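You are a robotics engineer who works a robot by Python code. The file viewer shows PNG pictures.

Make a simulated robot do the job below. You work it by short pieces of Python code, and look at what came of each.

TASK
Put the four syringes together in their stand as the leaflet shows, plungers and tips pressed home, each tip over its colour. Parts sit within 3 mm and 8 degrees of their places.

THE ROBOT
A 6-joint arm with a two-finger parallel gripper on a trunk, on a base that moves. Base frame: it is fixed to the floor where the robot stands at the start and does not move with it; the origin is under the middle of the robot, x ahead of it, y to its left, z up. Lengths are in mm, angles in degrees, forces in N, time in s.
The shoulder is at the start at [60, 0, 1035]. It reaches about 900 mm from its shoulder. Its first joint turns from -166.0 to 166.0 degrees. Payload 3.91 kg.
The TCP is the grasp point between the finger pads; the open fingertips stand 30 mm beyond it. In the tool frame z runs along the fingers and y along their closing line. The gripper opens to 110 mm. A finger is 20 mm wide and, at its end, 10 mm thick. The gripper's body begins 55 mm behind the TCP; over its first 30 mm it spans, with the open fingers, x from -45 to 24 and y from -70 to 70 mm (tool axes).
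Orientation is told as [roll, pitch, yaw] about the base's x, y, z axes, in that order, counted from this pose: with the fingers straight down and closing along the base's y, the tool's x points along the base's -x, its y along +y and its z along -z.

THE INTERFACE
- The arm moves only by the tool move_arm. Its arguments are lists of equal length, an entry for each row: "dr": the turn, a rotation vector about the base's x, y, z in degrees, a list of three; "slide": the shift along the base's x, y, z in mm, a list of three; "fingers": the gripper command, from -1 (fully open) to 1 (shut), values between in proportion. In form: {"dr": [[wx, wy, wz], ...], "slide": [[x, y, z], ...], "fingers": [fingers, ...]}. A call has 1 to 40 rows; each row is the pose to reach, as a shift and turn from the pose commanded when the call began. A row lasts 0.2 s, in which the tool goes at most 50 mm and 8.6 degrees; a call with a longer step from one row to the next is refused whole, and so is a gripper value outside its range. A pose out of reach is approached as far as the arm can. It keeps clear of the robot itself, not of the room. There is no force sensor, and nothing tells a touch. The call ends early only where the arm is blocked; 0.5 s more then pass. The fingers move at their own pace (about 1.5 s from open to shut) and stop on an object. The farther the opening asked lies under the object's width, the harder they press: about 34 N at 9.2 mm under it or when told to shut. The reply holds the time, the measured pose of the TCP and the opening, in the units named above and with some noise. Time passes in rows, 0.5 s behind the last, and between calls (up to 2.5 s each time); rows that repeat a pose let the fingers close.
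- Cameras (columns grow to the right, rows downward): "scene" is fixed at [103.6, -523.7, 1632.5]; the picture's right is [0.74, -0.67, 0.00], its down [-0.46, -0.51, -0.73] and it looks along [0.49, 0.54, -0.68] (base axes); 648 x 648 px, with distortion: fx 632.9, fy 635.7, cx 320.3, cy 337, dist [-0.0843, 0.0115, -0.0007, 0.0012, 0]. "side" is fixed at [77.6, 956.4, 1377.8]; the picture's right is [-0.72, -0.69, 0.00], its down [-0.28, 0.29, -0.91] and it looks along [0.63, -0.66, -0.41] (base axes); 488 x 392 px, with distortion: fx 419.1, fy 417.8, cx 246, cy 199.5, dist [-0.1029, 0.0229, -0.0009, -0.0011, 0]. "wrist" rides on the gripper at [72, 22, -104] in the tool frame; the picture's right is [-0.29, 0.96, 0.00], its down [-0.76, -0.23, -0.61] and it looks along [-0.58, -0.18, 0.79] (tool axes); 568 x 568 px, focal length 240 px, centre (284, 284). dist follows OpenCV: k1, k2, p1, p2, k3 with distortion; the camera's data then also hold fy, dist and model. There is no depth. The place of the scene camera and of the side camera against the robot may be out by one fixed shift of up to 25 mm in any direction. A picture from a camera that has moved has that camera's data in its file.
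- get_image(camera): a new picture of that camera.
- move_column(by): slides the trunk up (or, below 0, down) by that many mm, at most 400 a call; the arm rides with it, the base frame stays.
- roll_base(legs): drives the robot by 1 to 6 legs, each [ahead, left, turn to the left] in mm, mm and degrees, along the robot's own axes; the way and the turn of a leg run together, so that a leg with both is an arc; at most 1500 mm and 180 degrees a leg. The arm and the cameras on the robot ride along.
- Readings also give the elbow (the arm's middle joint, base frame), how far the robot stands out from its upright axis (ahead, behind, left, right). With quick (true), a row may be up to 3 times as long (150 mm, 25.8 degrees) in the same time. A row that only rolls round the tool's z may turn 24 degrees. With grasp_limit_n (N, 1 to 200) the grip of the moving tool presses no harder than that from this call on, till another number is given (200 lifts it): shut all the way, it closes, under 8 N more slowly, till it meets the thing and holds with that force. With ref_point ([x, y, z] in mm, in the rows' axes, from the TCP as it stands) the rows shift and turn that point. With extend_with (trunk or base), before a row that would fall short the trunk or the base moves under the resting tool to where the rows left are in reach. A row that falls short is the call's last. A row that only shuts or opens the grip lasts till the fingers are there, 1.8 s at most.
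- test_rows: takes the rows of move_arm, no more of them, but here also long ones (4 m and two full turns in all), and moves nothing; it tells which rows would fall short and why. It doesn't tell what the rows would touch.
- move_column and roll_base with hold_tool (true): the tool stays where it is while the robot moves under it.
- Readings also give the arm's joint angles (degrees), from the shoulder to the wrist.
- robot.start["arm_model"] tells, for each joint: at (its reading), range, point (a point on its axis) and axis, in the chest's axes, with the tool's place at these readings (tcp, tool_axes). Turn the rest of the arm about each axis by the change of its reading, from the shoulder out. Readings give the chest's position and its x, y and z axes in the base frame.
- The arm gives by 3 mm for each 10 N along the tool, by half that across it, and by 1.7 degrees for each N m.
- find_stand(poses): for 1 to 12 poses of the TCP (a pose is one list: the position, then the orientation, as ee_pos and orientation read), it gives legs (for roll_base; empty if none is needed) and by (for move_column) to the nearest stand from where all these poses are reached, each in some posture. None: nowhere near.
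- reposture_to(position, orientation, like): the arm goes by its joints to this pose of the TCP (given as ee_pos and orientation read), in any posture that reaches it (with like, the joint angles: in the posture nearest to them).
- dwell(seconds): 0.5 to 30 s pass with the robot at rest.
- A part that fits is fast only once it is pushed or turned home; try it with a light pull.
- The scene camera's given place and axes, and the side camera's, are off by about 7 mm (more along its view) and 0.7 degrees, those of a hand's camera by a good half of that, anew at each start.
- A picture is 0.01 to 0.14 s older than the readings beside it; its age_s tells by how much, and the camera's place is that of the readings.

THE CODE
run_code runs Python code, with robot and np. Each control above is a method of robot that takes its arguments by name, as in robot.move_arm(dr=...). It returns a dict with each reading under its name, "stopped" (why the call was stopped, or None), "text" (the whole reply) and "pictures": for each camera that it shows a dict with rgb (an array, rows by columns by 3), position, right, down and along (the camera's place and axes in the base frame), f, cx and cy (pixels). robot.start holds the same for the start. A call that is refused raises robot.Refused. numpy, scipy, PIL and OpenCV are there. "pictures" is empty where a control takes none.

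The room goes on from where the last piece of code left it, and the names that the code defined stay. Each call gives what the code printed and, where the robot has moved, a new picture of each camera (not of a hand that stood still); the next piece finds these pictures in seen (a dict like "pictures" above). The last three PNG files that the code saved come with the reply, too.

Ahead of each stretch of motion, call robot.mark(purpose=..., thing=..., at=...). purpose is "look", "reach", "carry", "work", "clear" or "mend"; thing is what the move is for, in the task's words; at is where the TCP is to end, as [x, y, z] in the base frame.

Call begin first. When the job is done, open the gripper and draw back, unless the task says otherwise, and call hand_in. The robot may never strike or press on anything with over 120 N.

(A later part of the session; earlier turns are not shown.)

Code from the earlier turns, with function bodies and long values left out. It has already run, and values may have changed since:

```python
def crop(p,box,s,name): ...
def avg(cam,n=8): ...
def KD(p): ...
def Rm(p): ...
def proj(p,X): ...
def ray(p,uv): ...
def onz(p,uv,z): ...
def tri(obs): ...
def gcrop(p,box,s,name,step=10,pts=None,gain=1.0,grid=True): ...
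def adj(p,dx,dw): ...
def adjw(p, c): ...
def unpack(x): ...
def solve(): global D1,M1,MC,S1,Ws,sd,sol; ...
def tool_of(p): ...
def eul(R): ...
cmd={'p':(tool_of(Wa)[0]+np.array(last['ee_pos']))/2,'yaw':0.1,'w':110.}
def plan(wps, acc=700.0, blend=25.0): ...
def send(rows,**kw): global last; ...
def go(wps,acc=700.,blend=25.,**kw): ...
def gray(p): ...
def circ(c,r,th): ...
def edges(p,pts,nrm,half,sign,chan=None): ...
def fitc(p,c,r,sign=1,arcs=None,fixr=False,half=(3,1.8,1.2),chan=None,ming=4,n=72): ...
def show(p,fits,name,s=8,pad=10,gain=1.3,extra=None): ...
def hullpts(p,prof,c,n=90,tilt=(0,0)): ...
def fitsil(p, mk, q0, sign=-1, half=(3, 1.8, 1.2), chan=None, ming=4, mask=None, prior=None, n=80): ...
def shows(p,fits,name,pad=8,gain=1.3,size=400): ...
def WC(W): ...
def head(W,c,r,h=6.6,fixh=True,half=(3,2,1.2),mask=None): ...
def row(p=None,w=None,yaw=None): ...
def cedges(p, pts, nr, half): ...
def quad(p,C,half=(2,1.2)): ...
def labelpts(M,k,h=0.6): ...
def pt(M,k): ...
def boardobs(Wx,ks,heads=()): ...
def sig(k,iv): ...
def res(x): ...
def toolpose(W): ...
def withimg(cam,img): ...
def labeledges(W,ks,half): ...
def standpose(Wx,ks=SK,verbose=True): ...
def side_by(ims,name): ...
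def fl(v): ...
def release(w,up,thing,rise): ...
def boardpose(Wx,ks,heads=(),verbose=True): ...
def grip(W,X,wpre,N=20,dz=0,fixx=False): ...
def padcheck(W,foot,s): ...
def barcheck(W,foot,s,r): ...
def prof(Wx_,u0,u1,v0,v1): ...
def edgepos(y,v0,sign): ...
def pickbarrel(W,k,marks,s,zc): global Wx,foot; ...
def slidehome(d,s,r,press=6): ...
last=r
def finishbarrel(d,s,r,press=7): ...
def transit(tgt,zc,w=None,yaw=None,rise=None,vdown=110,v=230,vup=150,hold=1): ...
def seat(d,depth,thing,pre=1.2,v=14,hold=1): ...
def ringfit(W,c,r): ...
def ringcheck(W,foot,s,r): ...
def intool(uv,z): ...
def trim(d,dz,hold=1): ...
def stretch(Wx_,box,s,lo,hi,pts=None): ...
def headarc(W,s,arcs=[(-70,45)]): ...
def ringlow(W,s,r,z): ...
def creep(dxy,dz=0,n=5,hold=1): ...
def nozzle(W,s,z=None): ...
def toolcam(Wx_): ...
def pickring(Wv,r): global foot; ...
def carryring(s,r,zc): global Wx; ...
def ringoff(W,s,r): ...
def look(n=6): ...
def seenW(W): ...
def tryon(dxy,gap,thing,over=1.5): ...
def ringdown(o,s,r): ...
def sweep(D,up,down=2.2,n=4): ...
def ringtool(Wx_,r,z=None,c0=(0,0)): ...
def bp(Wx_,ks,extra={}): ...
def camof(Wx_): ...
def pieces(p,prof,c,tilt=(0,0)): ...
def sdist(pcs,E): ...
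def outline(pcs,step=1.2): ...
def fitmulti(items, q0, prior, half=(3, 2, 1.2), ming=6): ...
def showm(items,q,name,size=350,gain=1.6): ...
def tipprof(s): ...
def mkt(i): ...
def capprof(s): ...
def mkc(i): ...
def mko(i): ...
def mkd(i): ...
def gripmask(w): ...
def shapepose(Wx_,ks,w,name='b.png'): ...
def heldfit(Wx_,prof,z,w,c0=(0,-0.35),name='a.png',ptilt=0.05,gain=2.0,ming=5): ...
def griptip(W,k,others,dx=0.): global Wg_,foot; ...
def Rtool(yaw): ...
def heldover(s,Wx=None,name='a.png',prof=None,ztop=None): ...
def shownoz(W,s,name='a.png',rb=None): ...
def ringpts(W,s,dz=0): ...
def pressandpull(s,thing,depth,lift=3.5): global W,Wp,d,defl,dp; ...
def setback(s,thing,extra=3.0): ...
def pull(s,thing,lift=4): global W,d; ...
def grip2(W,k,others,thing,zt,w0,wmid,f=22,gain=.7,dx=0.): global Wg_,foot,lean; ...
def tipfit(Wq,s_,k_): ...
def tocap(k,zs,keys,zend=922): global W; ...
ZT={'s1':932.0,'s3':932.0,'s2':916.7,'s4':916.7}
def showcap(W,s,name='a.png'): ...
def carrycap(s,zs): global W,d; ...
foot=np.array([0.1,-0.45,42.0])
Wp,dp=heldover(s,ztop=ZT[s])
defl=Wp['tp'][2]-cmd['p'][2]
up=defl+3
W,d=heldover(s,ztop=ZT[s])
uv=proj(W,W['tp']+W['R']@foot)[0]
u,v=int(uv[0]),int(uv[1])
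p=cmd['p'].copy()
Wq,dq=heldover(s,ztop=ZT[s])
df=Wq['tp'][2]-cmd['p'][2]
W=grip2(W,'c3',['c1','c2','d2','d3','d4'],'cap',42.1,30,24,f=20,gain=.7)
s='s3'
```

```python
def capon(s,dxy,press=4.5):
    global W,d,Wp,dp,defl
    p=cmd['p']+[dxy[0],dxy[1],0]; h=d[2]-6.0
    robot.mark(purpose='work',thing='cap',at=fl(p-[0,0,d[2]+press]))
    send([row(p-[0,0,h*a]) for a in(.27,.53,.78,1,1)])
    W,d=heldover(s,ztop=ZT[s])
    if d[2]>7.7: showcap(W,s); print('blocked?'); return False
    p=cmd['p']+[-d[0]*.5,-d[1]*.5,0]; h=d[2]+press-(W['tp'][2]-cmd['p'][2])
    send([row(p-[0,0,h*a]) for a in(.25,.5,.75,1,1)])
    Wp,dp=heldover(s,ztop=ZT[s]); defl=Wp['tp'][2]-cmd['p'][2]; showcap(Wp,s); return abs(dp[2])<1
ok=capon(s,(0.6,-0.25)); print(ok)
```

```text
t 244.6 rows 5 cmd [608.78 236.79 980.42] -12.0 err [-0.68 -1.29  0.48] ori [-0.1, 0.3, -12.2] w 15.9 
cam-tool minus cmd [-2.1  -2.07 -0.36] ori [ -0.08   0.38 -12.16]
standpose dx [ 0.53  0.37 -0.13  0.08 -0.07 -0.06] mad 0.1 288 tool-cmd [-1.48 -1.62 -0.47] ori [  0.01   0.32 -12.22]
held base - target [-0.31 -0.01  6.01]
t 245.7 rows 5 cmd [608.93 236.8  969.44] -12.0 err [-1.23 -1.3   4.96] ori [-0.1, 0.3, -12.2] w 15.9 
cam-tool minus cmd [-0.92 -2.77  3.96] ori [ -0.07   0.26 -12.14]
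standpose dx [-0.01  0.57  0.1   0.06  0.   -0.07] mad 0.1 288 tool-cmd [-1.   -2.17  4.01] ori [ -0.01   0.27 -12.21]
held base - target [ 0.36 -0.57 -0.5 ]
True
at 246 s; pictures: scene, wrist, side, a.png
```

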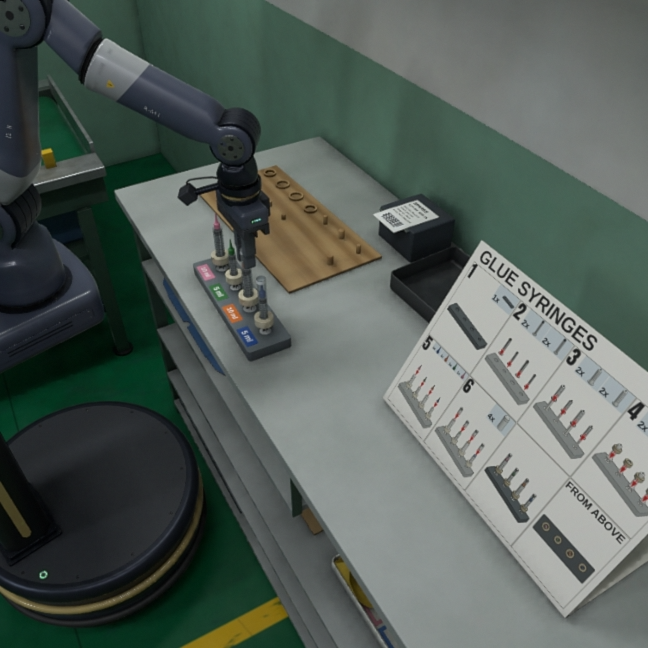

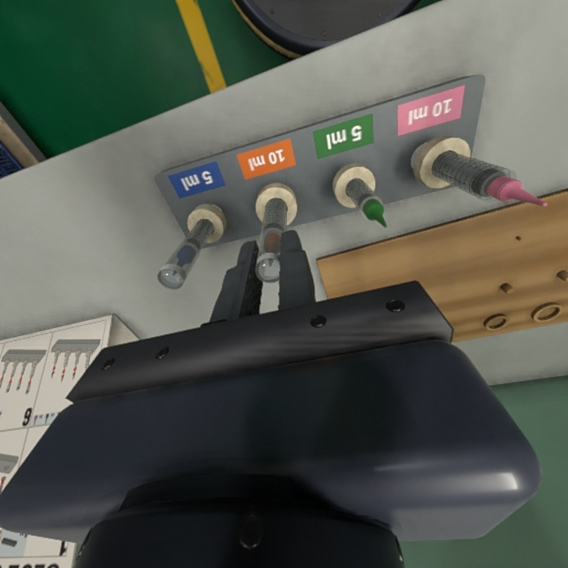

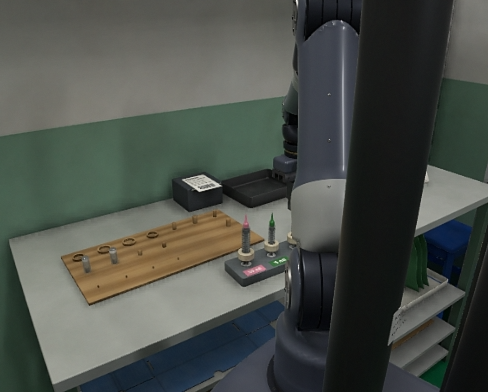

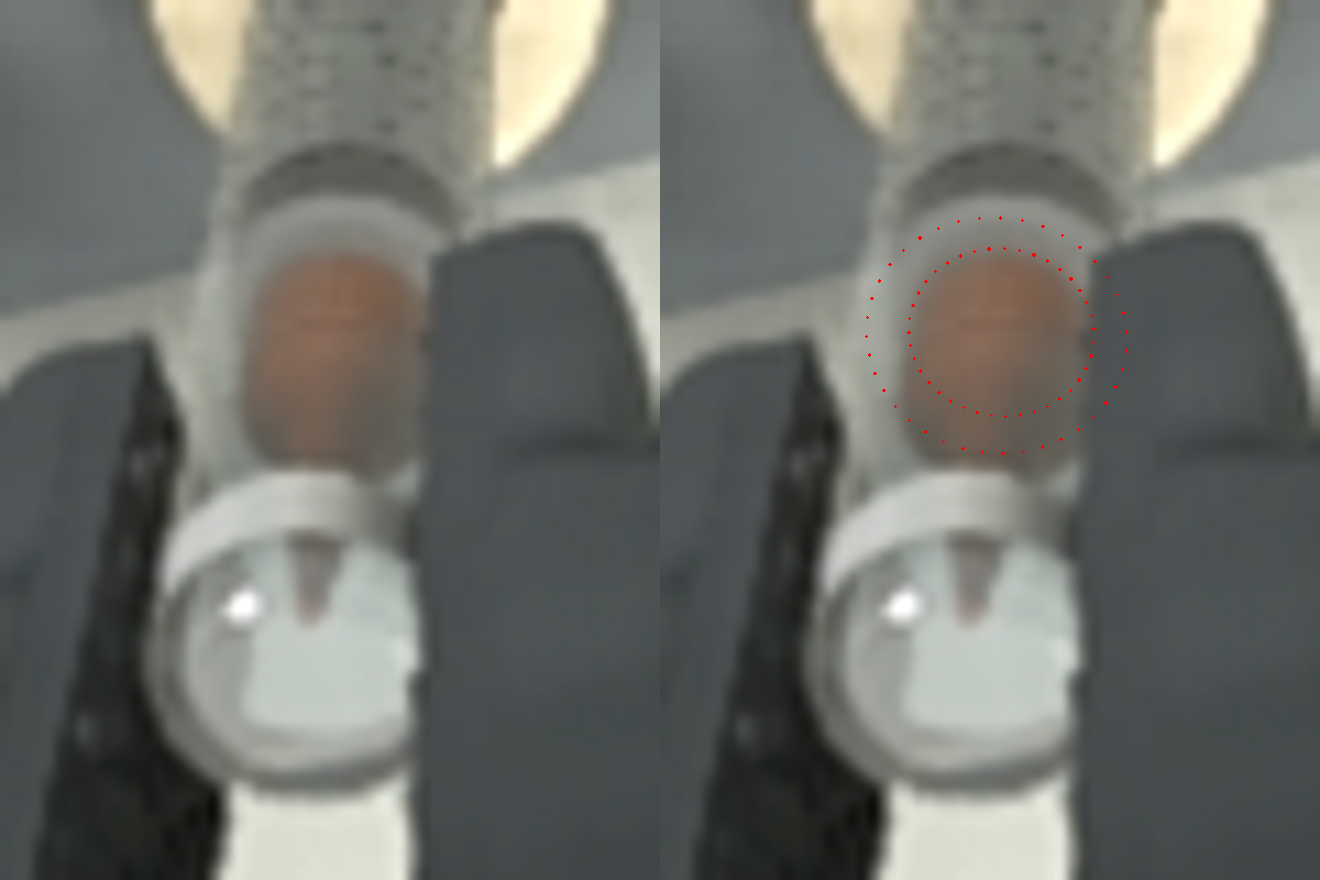

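```python
release(30,max(defl-0.7,0),'cap',45)
tocap('c2',1020,['c1','c2','d1','d2','d3','d4'],zend=925)
```

```text
t 246.5 rows 2 cmd [608.93 236.8  972.75] -12.0 err [-0.13 -3.    0.95] ori [-0.1, 0.3, -12.2] w 30.5 
t 250.7 rows 17 cmd [882.98 570.58 867.2 ] -12.0 err [-1.98 -0.38 -0.3 ] ori [-0.2, 0.1, -12.2] w 30.5 
cam-tool minus cmd [-1.79 -1.1  -0.28] ori [ -0.13   0.34 -12.2 ]
shapepose ['c1', 'c2', 'd1', 'd2', 'd3', 'd4'] dx [ 0.12  0.11 -0.54  0.01  0.02 -0.03] sd [0.18 0.12 0.09] tool-cmd [-1.74 -1.01 -0.85] ori [ -0.12   0.36 -12.23]
cap in tool [-1.1  -1.09 41.64]
at 251 s; pictures: scene, wrist, side, b.png
```

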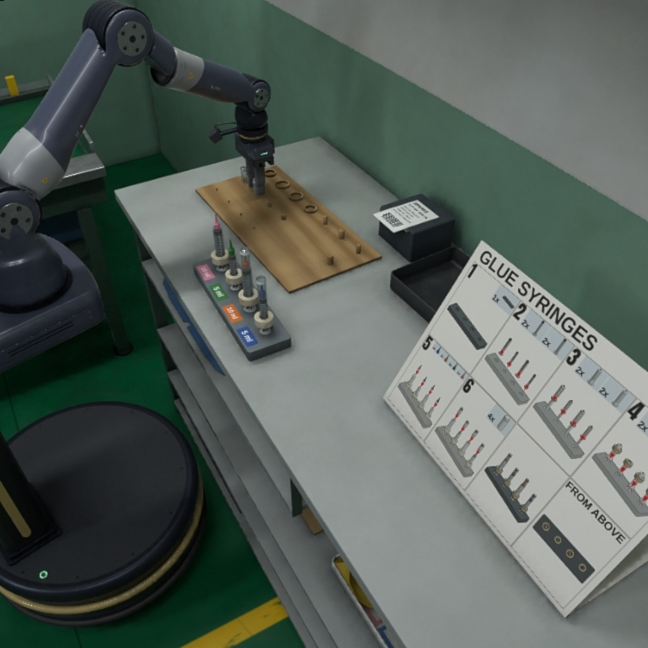

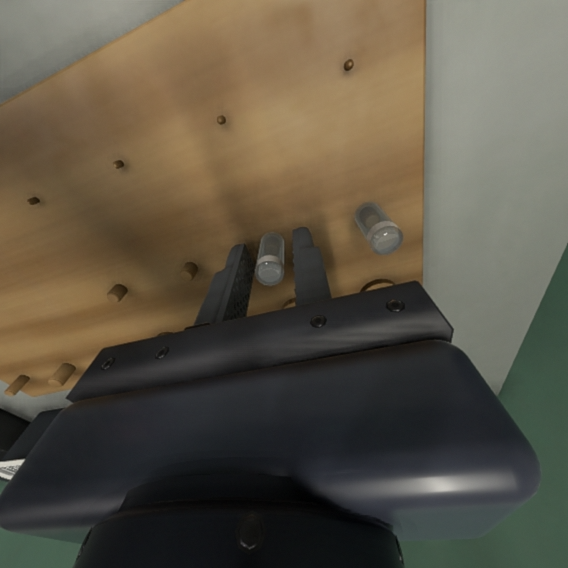

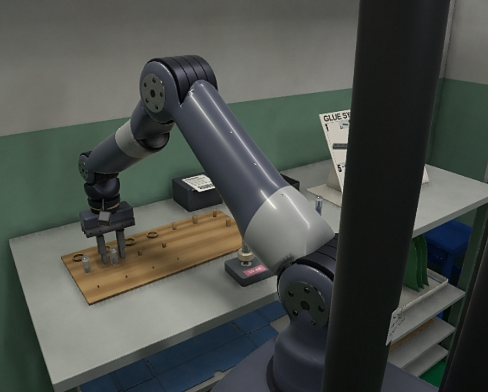

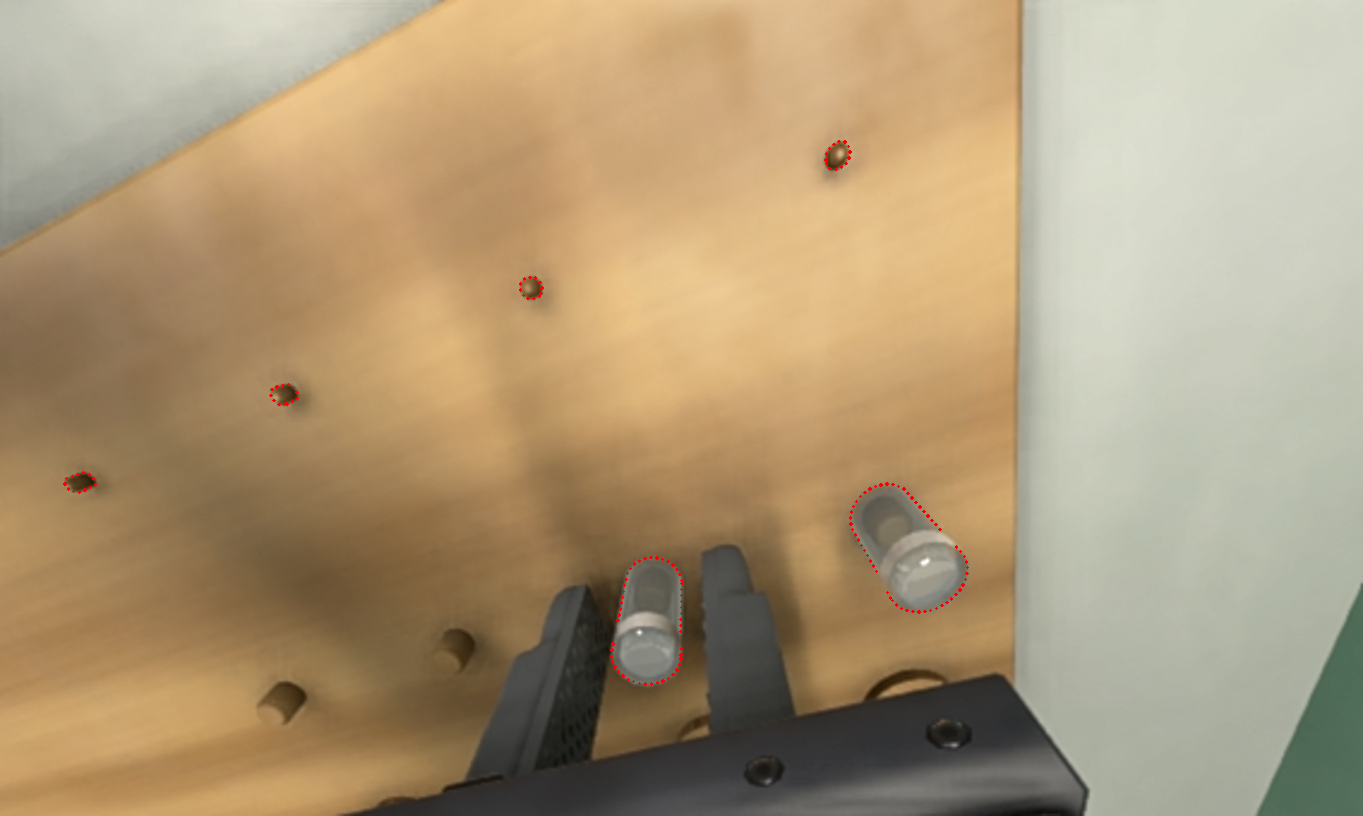

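```python
W=grip2(W,'c2',['c1','d1','d2','d3','d4'],'cap',41.8,30,24,f=20,gain=.7)
assert 14.5<last['gripper_width']<17 and np.abs(foot[:2]).max()<2
foot[1]=-0.45; s='s2'
carrycap(s,985)
```

```text
t 252.5 rows 3 cmd [883.62 569.91 867.35] -12.0 err [-2.42 -1.61  0.55] ori [0.1, 0.1, -12.3] w 15.7 
cam-tool minus cmd [-1.88 -1.07  0.11] ori [  0.05   0.33 -12.25]
shapepose ['c1', 'd1', 'd2', 'd3', 'd4'] dx [ 0.51 -0.52 -0.74 -0.01  0.03  0.04] sd [0.19 0.13 0.1 ] tool-cmd [-1.38 -1.55 -0.66] ori [  0.04   0.36 -12.21]
where it stood, in tool [ 0.13 -0.24 41.99]
held: base [ 0.16 -0.64] lean deg [-0.72  0.04] mad 0.1 [63]
t 256.9 rows 18 cmd [625.   304.97 974.19] -12.0 err [-1.6  -2.57 -1.19] ori [0.2, 0.1, -12.3] w 15.7 
cam-tool minus cmd [-2.49 -2.88 -0.96] ori [  0.13   0.42 -12.27]
standpose dx [ 0.43  0.52  0.88 -0.   -0.05  0.06] mad 0.1 288 tool-cmd [-1.92 -2.3  -0.03] ori [  0.13   0.37 -12.21]
held base - target [-1.36 -0.35 15.47]
at 257 s; pictures: scene, wrist, side, b.png, a.png
```

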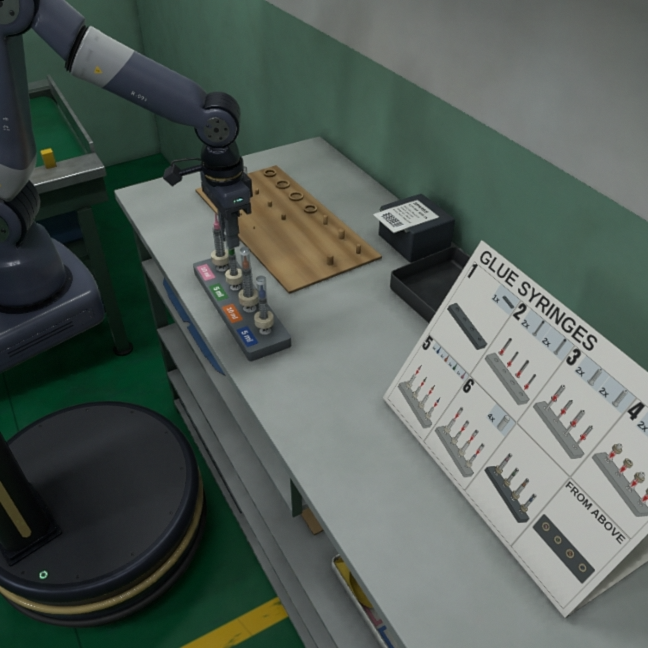

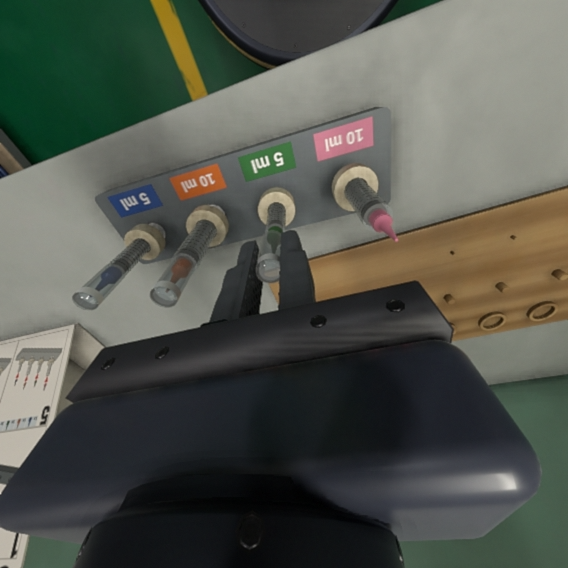

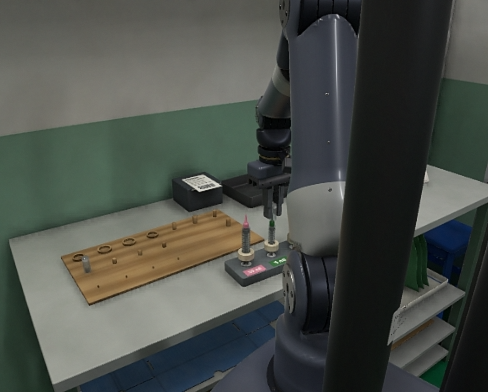

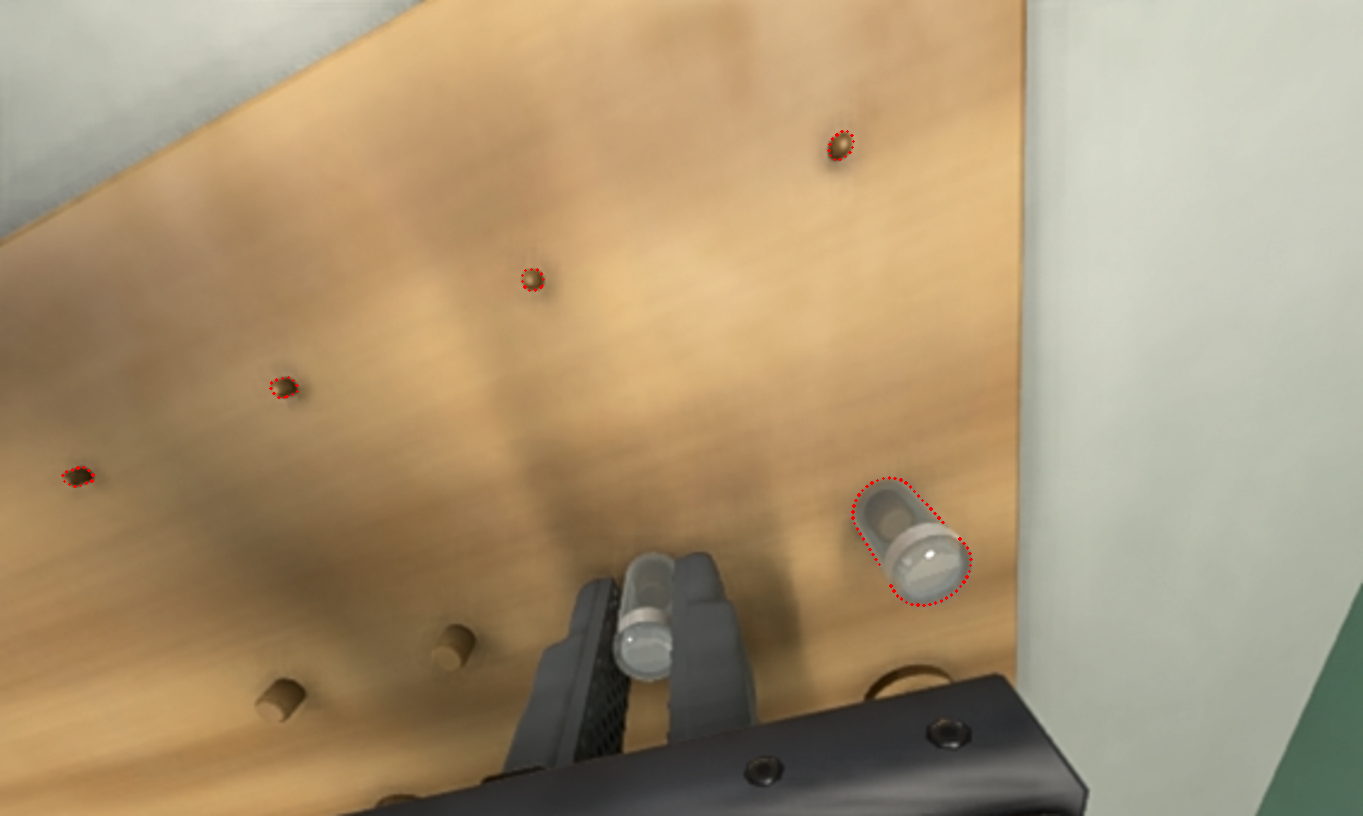

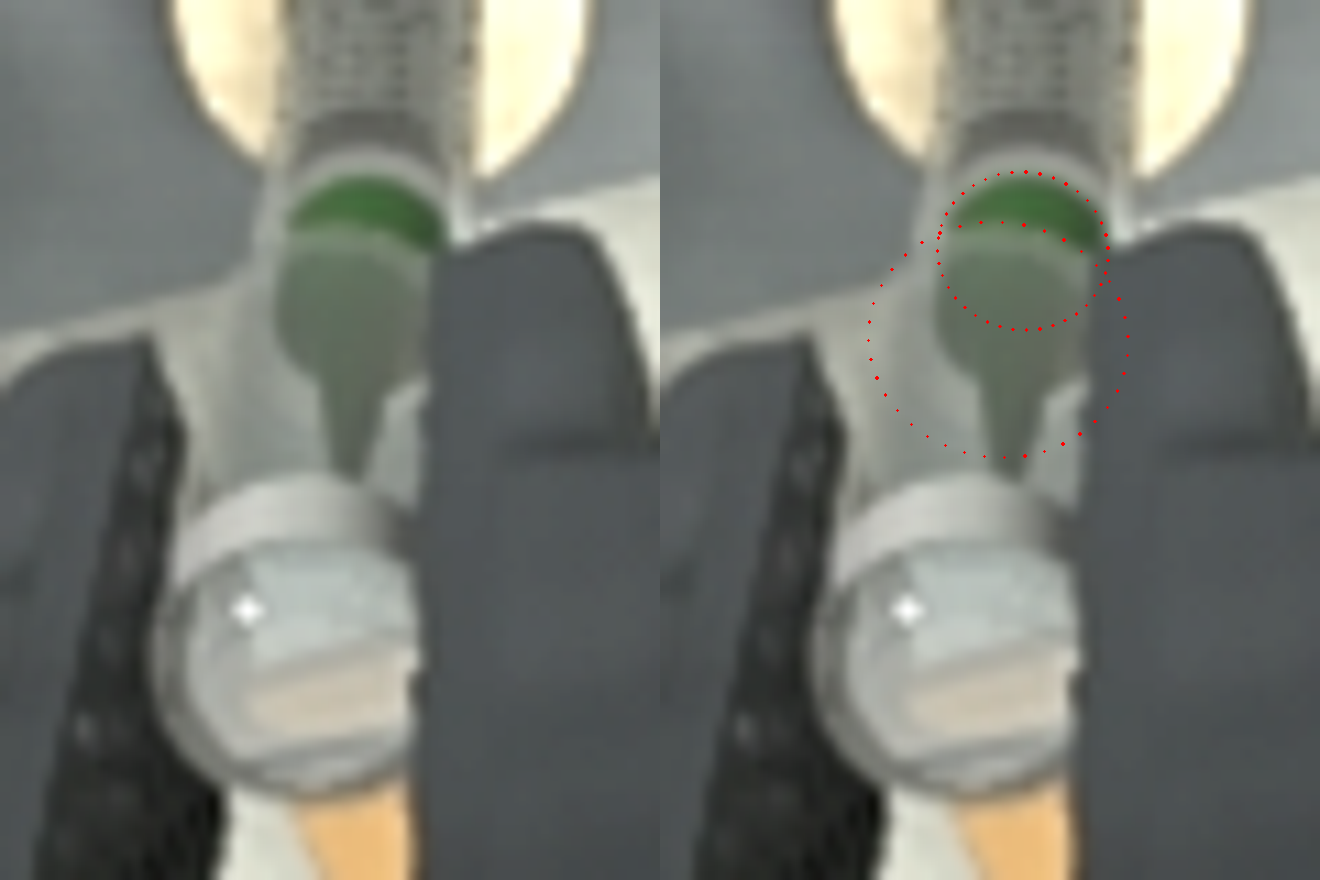

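```python
ok=capon(s,(0.9,0.2)); print(ok)
```

```text
t 258.0 rows 5 cmd [625.9  305.17 964.72] -12.0 err [-1.2  -1.17 -0.52] ori [0.1, 0.1, -12.3] w 15.7 
cam-tool minus cmd [ 0.08 -2.32  0.1 ] ori [  0.04   0.37 -12.23]
standpose dx [-0.32  0.68  0.23  0.06  0.04  0.03] mad 0.1 288 tool-cmd [-0.29 -1.48  0.24] ori [  0.1    0.42 -12.2 ]
held base - target [1.12 0.66 6.27]
t 259.1 rows 5 cmd [625.34 304.85 954.19] -12.0 err [-0.54 -1.05  5.81] ori [0.0, 0.0, -12.2] w 15.7 
cam-tool minus cmd [-1.89 -1.22  3.87] ori [ -0.     0.11 -12.19]
standpose dx [ 0.79  0.22  0.92 -0.03 -0.09 -0.02] mad 0.1 288 tool-cmd [-0.95 -1.07  4.91] ori [ -0.01   0.02 -12.21]
held base - target [0.17 0.6  0.41]
True
at 259 s; pictures: scene, wrist, side, a.png
```

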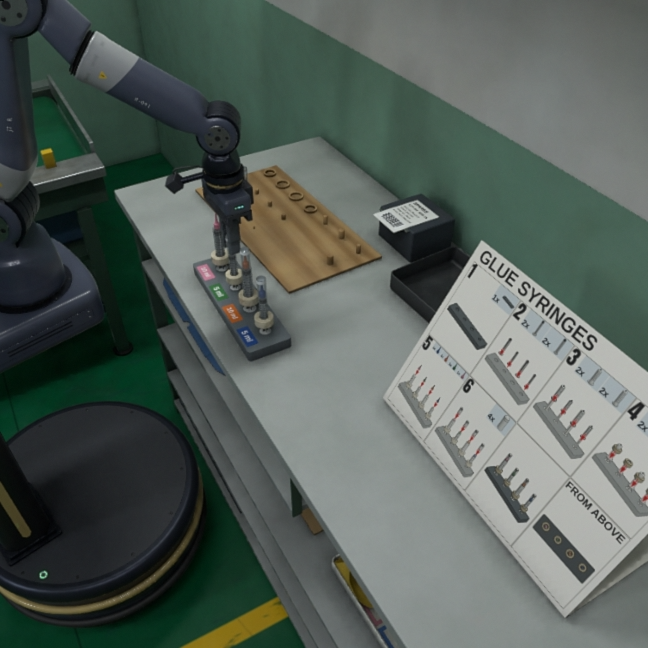

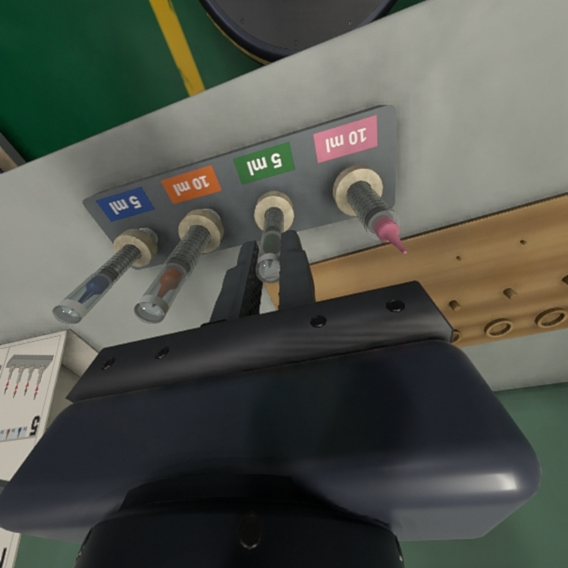

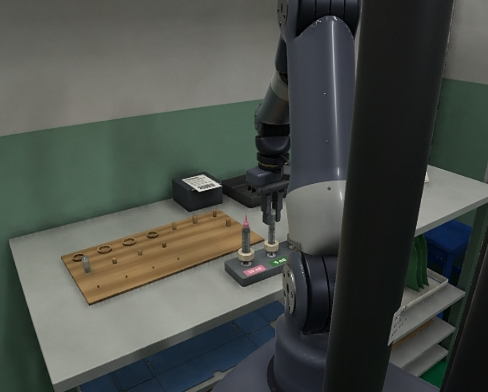

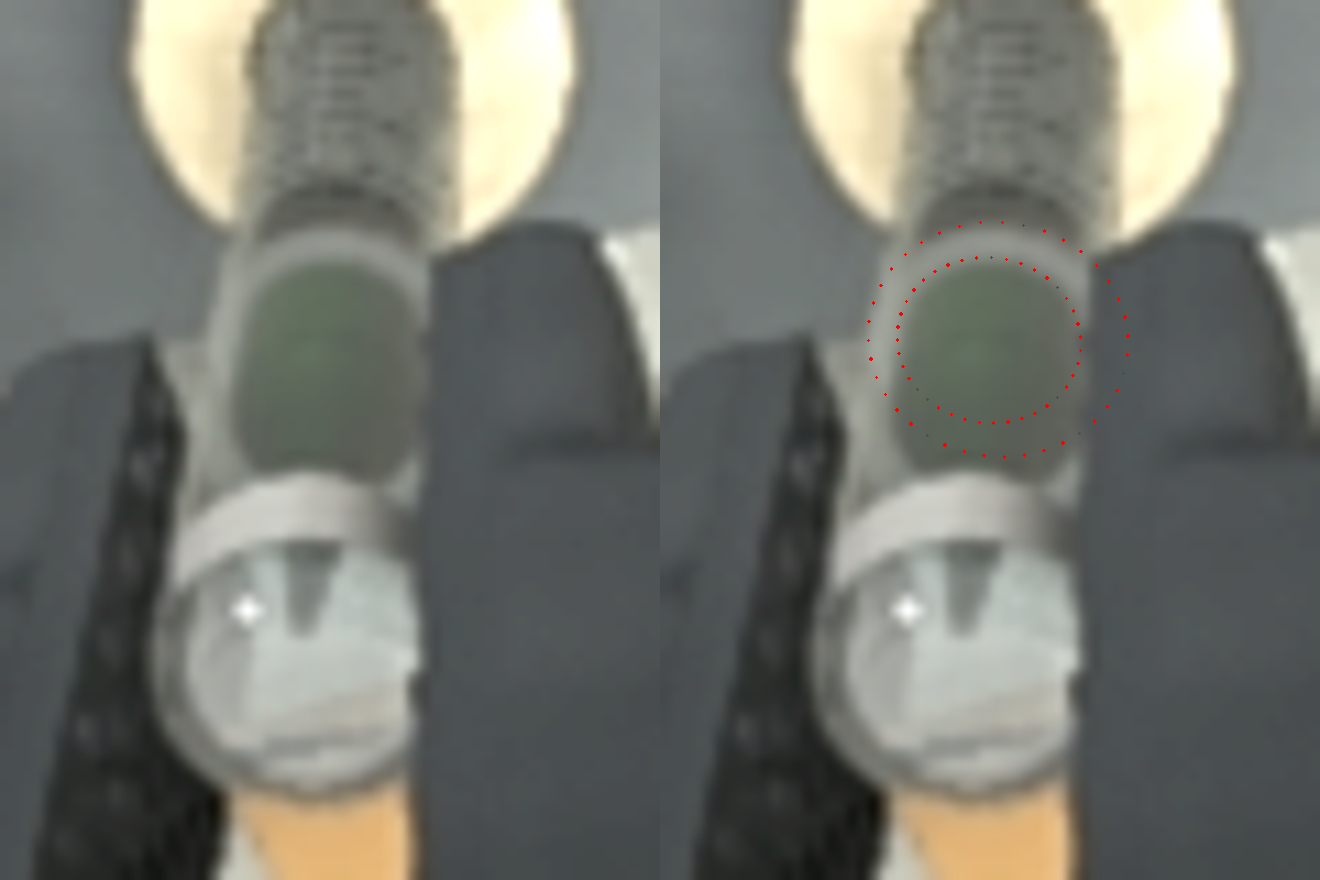

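```python
release(30,max(defl-0.7,0),'cap',60)
tocap('c1',1026,['c1','d1','d2','d3','d4'],zend=925)
```

```text
t 259.8 rows 2 cmd [625.34 304.85 958.4 ] -12.0 err [-0.84 -2.05 -2.3 ] ori [0.0, 0.1, -12.2] w 29.8 
t 263.7 rows 17 cmd [894.67 634.57 867.2 ] -12.0 err [ 0.03 -0.87  0.8 ] ori [0.0, 0.1, -12.2] w 29.8 
cam-tool minus cmd [-0.85 -1.3  -0.2 ] ori [ -0.03   0.25 -12.16]
shapepose ['c1', 'd1', 'd2', 'd3'] dx [ 0.68  0.71  0.17 -0.06 -0.02 -0.04] sd [0.21 0.16 0.18] tool-cmd [-0.16 -0.74  0.04] ori [ -0.09   0.22 -12.2 ]
cap in tool [ 0.49 -1.71 42.54]
at 264 s; pictures: scene, wrist, side, b.png
```

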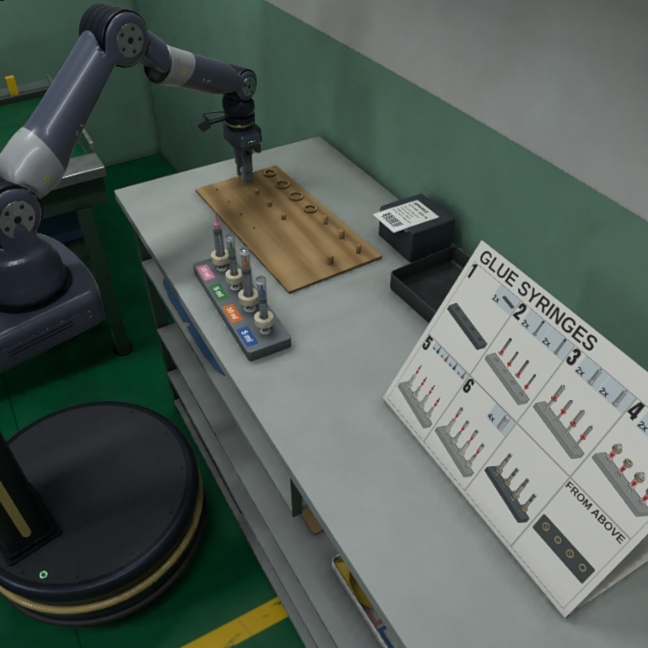

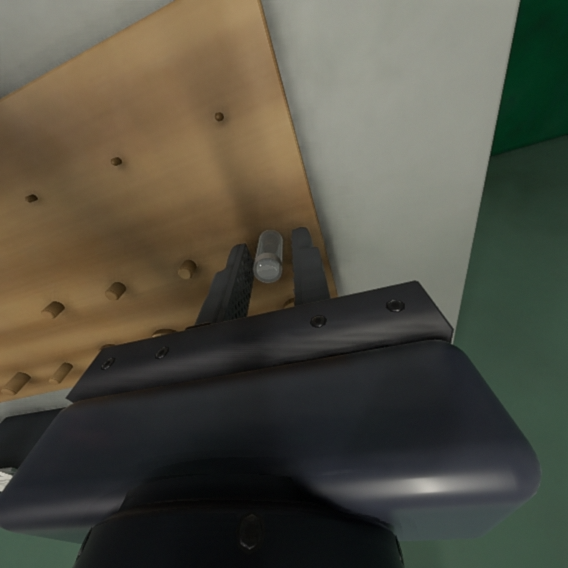

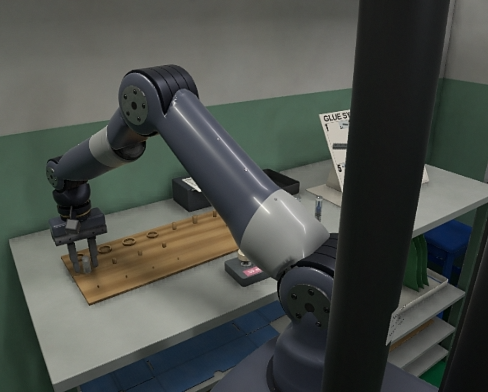

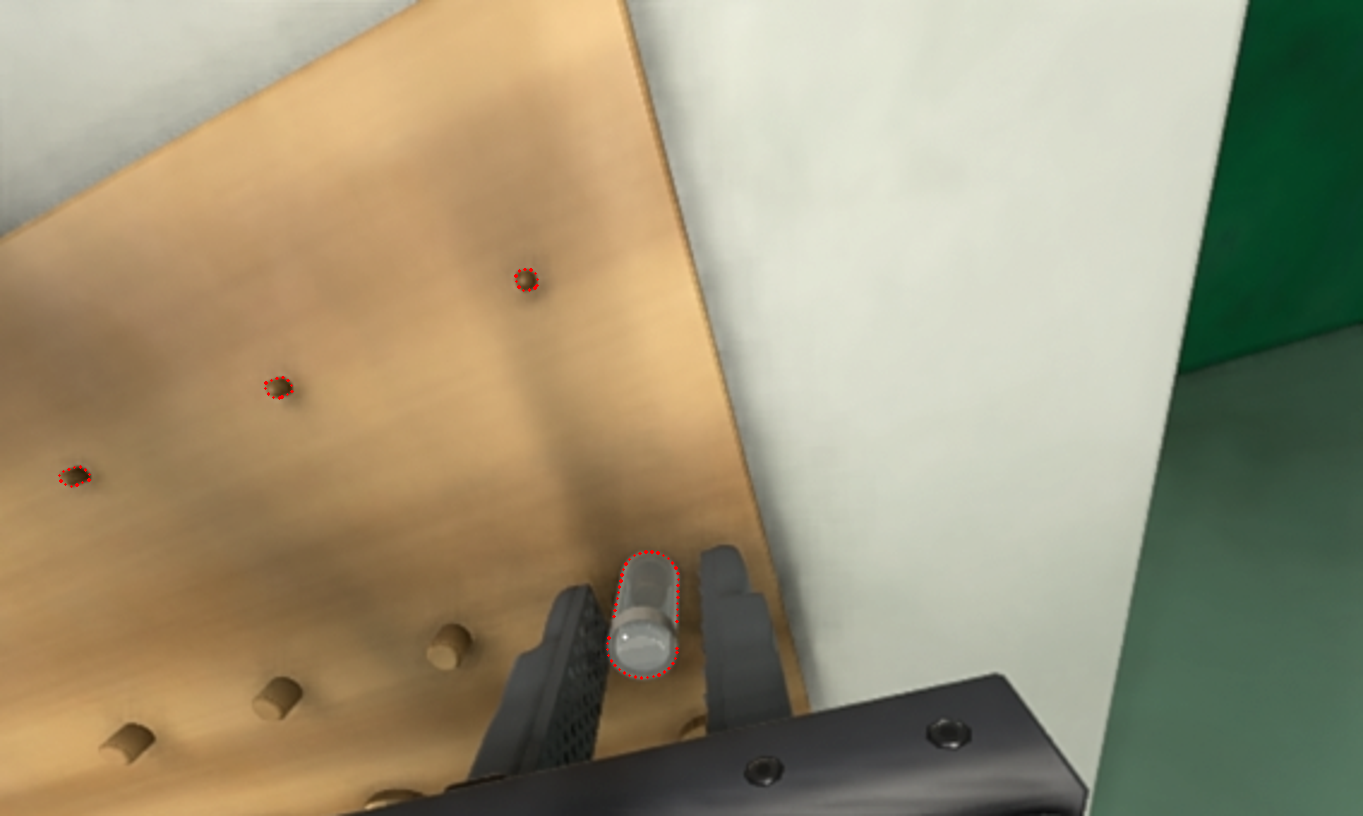

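```python
W=grip2(W,'c1',['d1','d2','d3'],'cap',42.3,30,24,f=20,gain=.7)
assert 14.5<last['gripper_width']<17 and np.abs(foot[:2]).max()<2
foot[1]=-0.45; s='s1'
carrycap(s,965)
```

```text
t 265.0 rows 3 cmd [894.13 633.71 866.96] -12.0 err [-1.23 -0.71  0.94] ori [-0.3, 0.2, -12.2] w 15.7 
cam-tool minus cmd [-1.78 -0.9   1.73] ori [ -0.11   0.36 -12.22]
shapepose ['d1', 'd2', 'd3'] dx [ 1.17 -0.08 -0.52  0.02 -0.04  0.03] sd [0.21 0.18 0.28] tool-cmd [-0.49 -0.9   1.24] ori [ -0.08   0.32 -12.18]
where it stood, in tool [-0.22 -0.54 43.5 ]
held: base [-0.16 -0.68] lean deg [-1.09 -0.37] mad 0.1 [63]
t 269.2 rows 17 cmd [641.79 372.91 991.  ] -12.0 err [-0.49 -3.01 -0.7 ] ori [-0.2, 0.2, -12.2] w 15.7 
cam-tool minus cmd [-1.12 -2.14 -0.42] ori [ -0.18   0.47 -12.17]
standpose dx [ 0.73  0.3   0.27 -0.03 -0.08 -0.04] mad 0.1 288 tool-cmd [-0.27 -1.94 -0.04] ori [ -0.19   0.39 -12.21]
held base - target [ 0.21 -0.22 15.46]
at 269 s; pictures: scene, wrist, side, b.png, a.png
```

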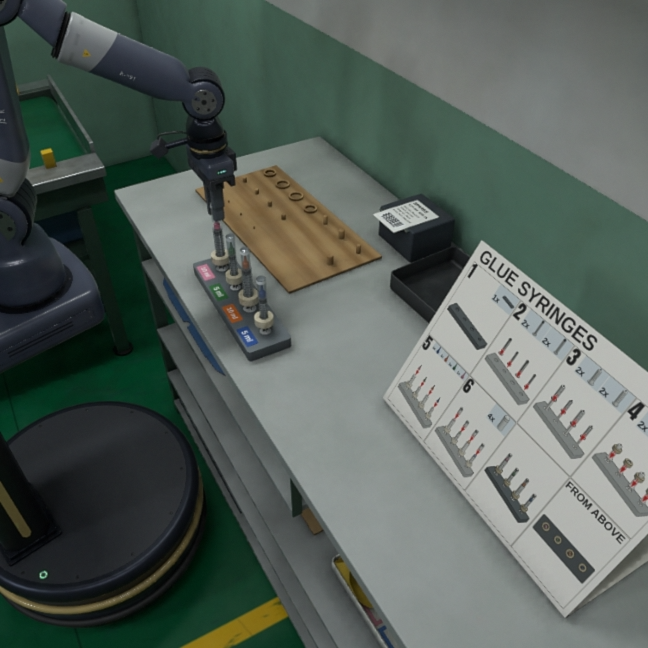

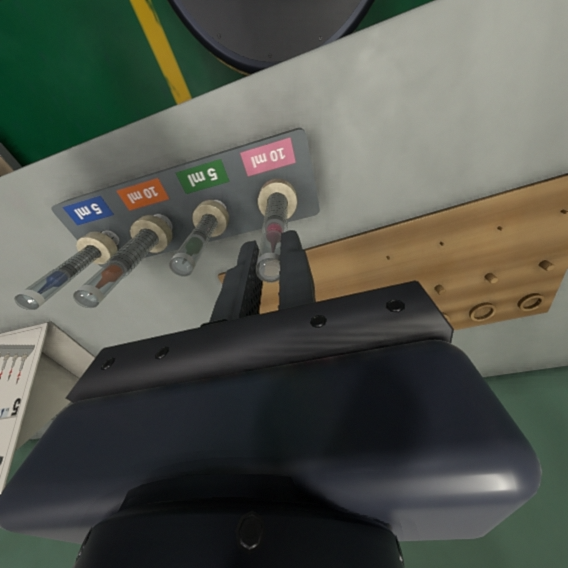

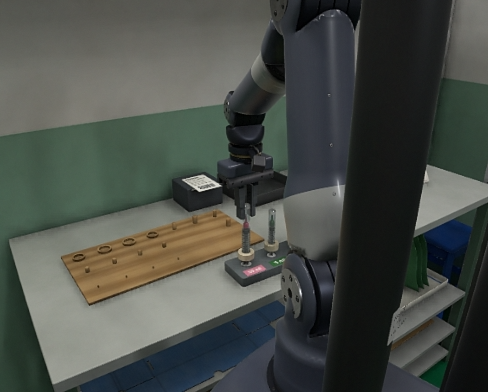

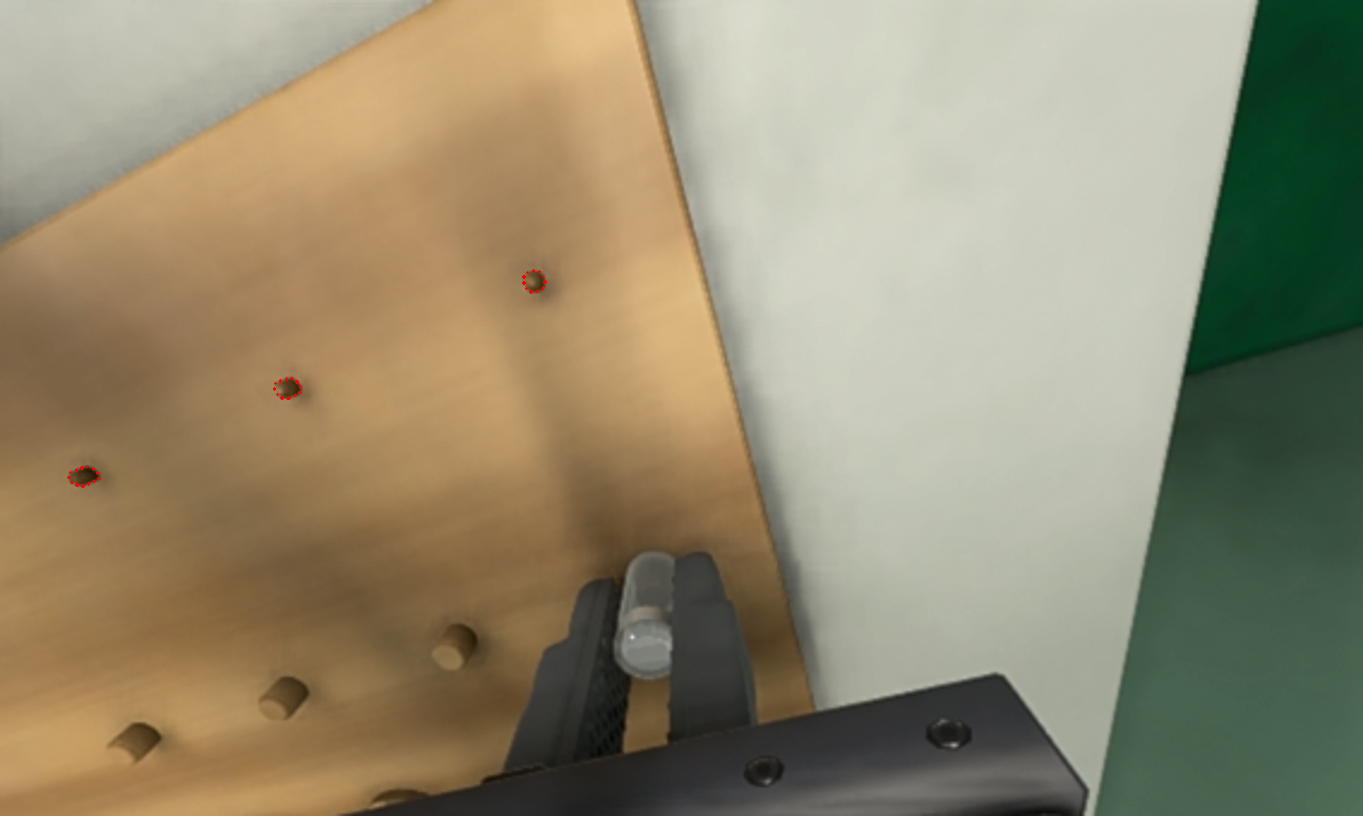

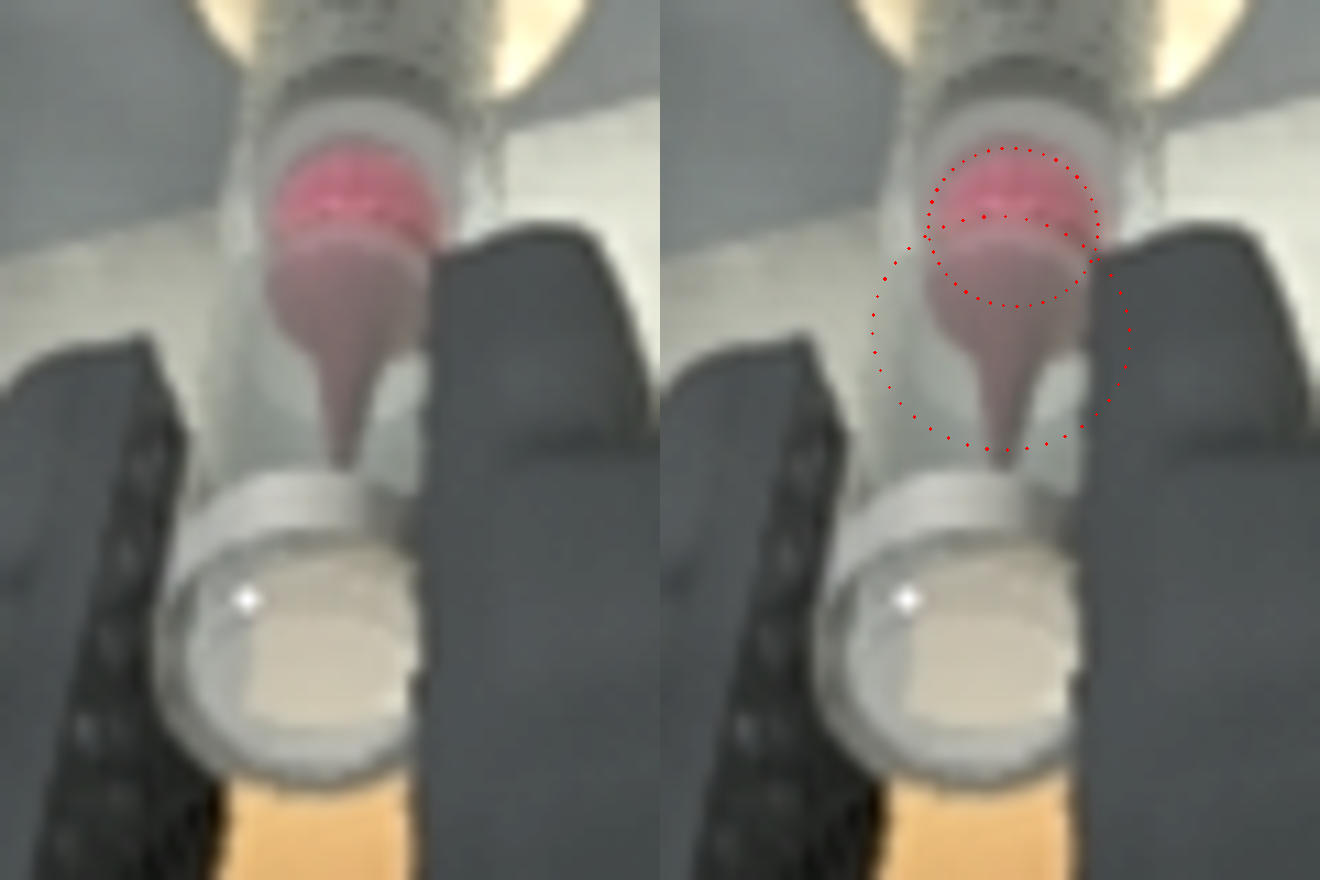

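```python
ok=capon(s,(0.0,0.1)); print(ok)
```

```text
t 270.3 rows 5 cmd [641.79 373.01 981.55] -12.0 err [-0.79 -1.81 -0.85] ori [-0.2, 0.2, -12.2] w 15.7 
cam-tool minus cmd [-1.46 -2.64 -1.42] ori [ -0.13   0.42 -12.24]
standpose dx [ 0.96  0.57  0.58 -0.06 -0.09  0.02] mad 0.1 288 tool-cmd [-0.3  -2.16 -0.69] ori [ -0.17   0.31 -12.22]
held base - target [ 0.24 -0.34  5.36]
t 271.4 rows 5 cmd [641.67 373.18 971.  ] -12.0 err [-0.77 -2.08  2.6 ] ori [0.0, 0.2, -12.3] w 15.7 
cam-tool minus cmd [ 0.   -1.81  4.4 ] ori [  0.01   0.24 -12.12]
standpose dx [-0.28  0.01 -0.42 -0.02  0.05 -0.07] mad 0.1 288 tool-cmd [-0.43 -1.92  3.93] ori [ -0.02   0.29 -12.19]
held base - target [ 0.04  0.18 -0.57]
True
at 271 s; pictures: scene, wrist, side, a.png
```

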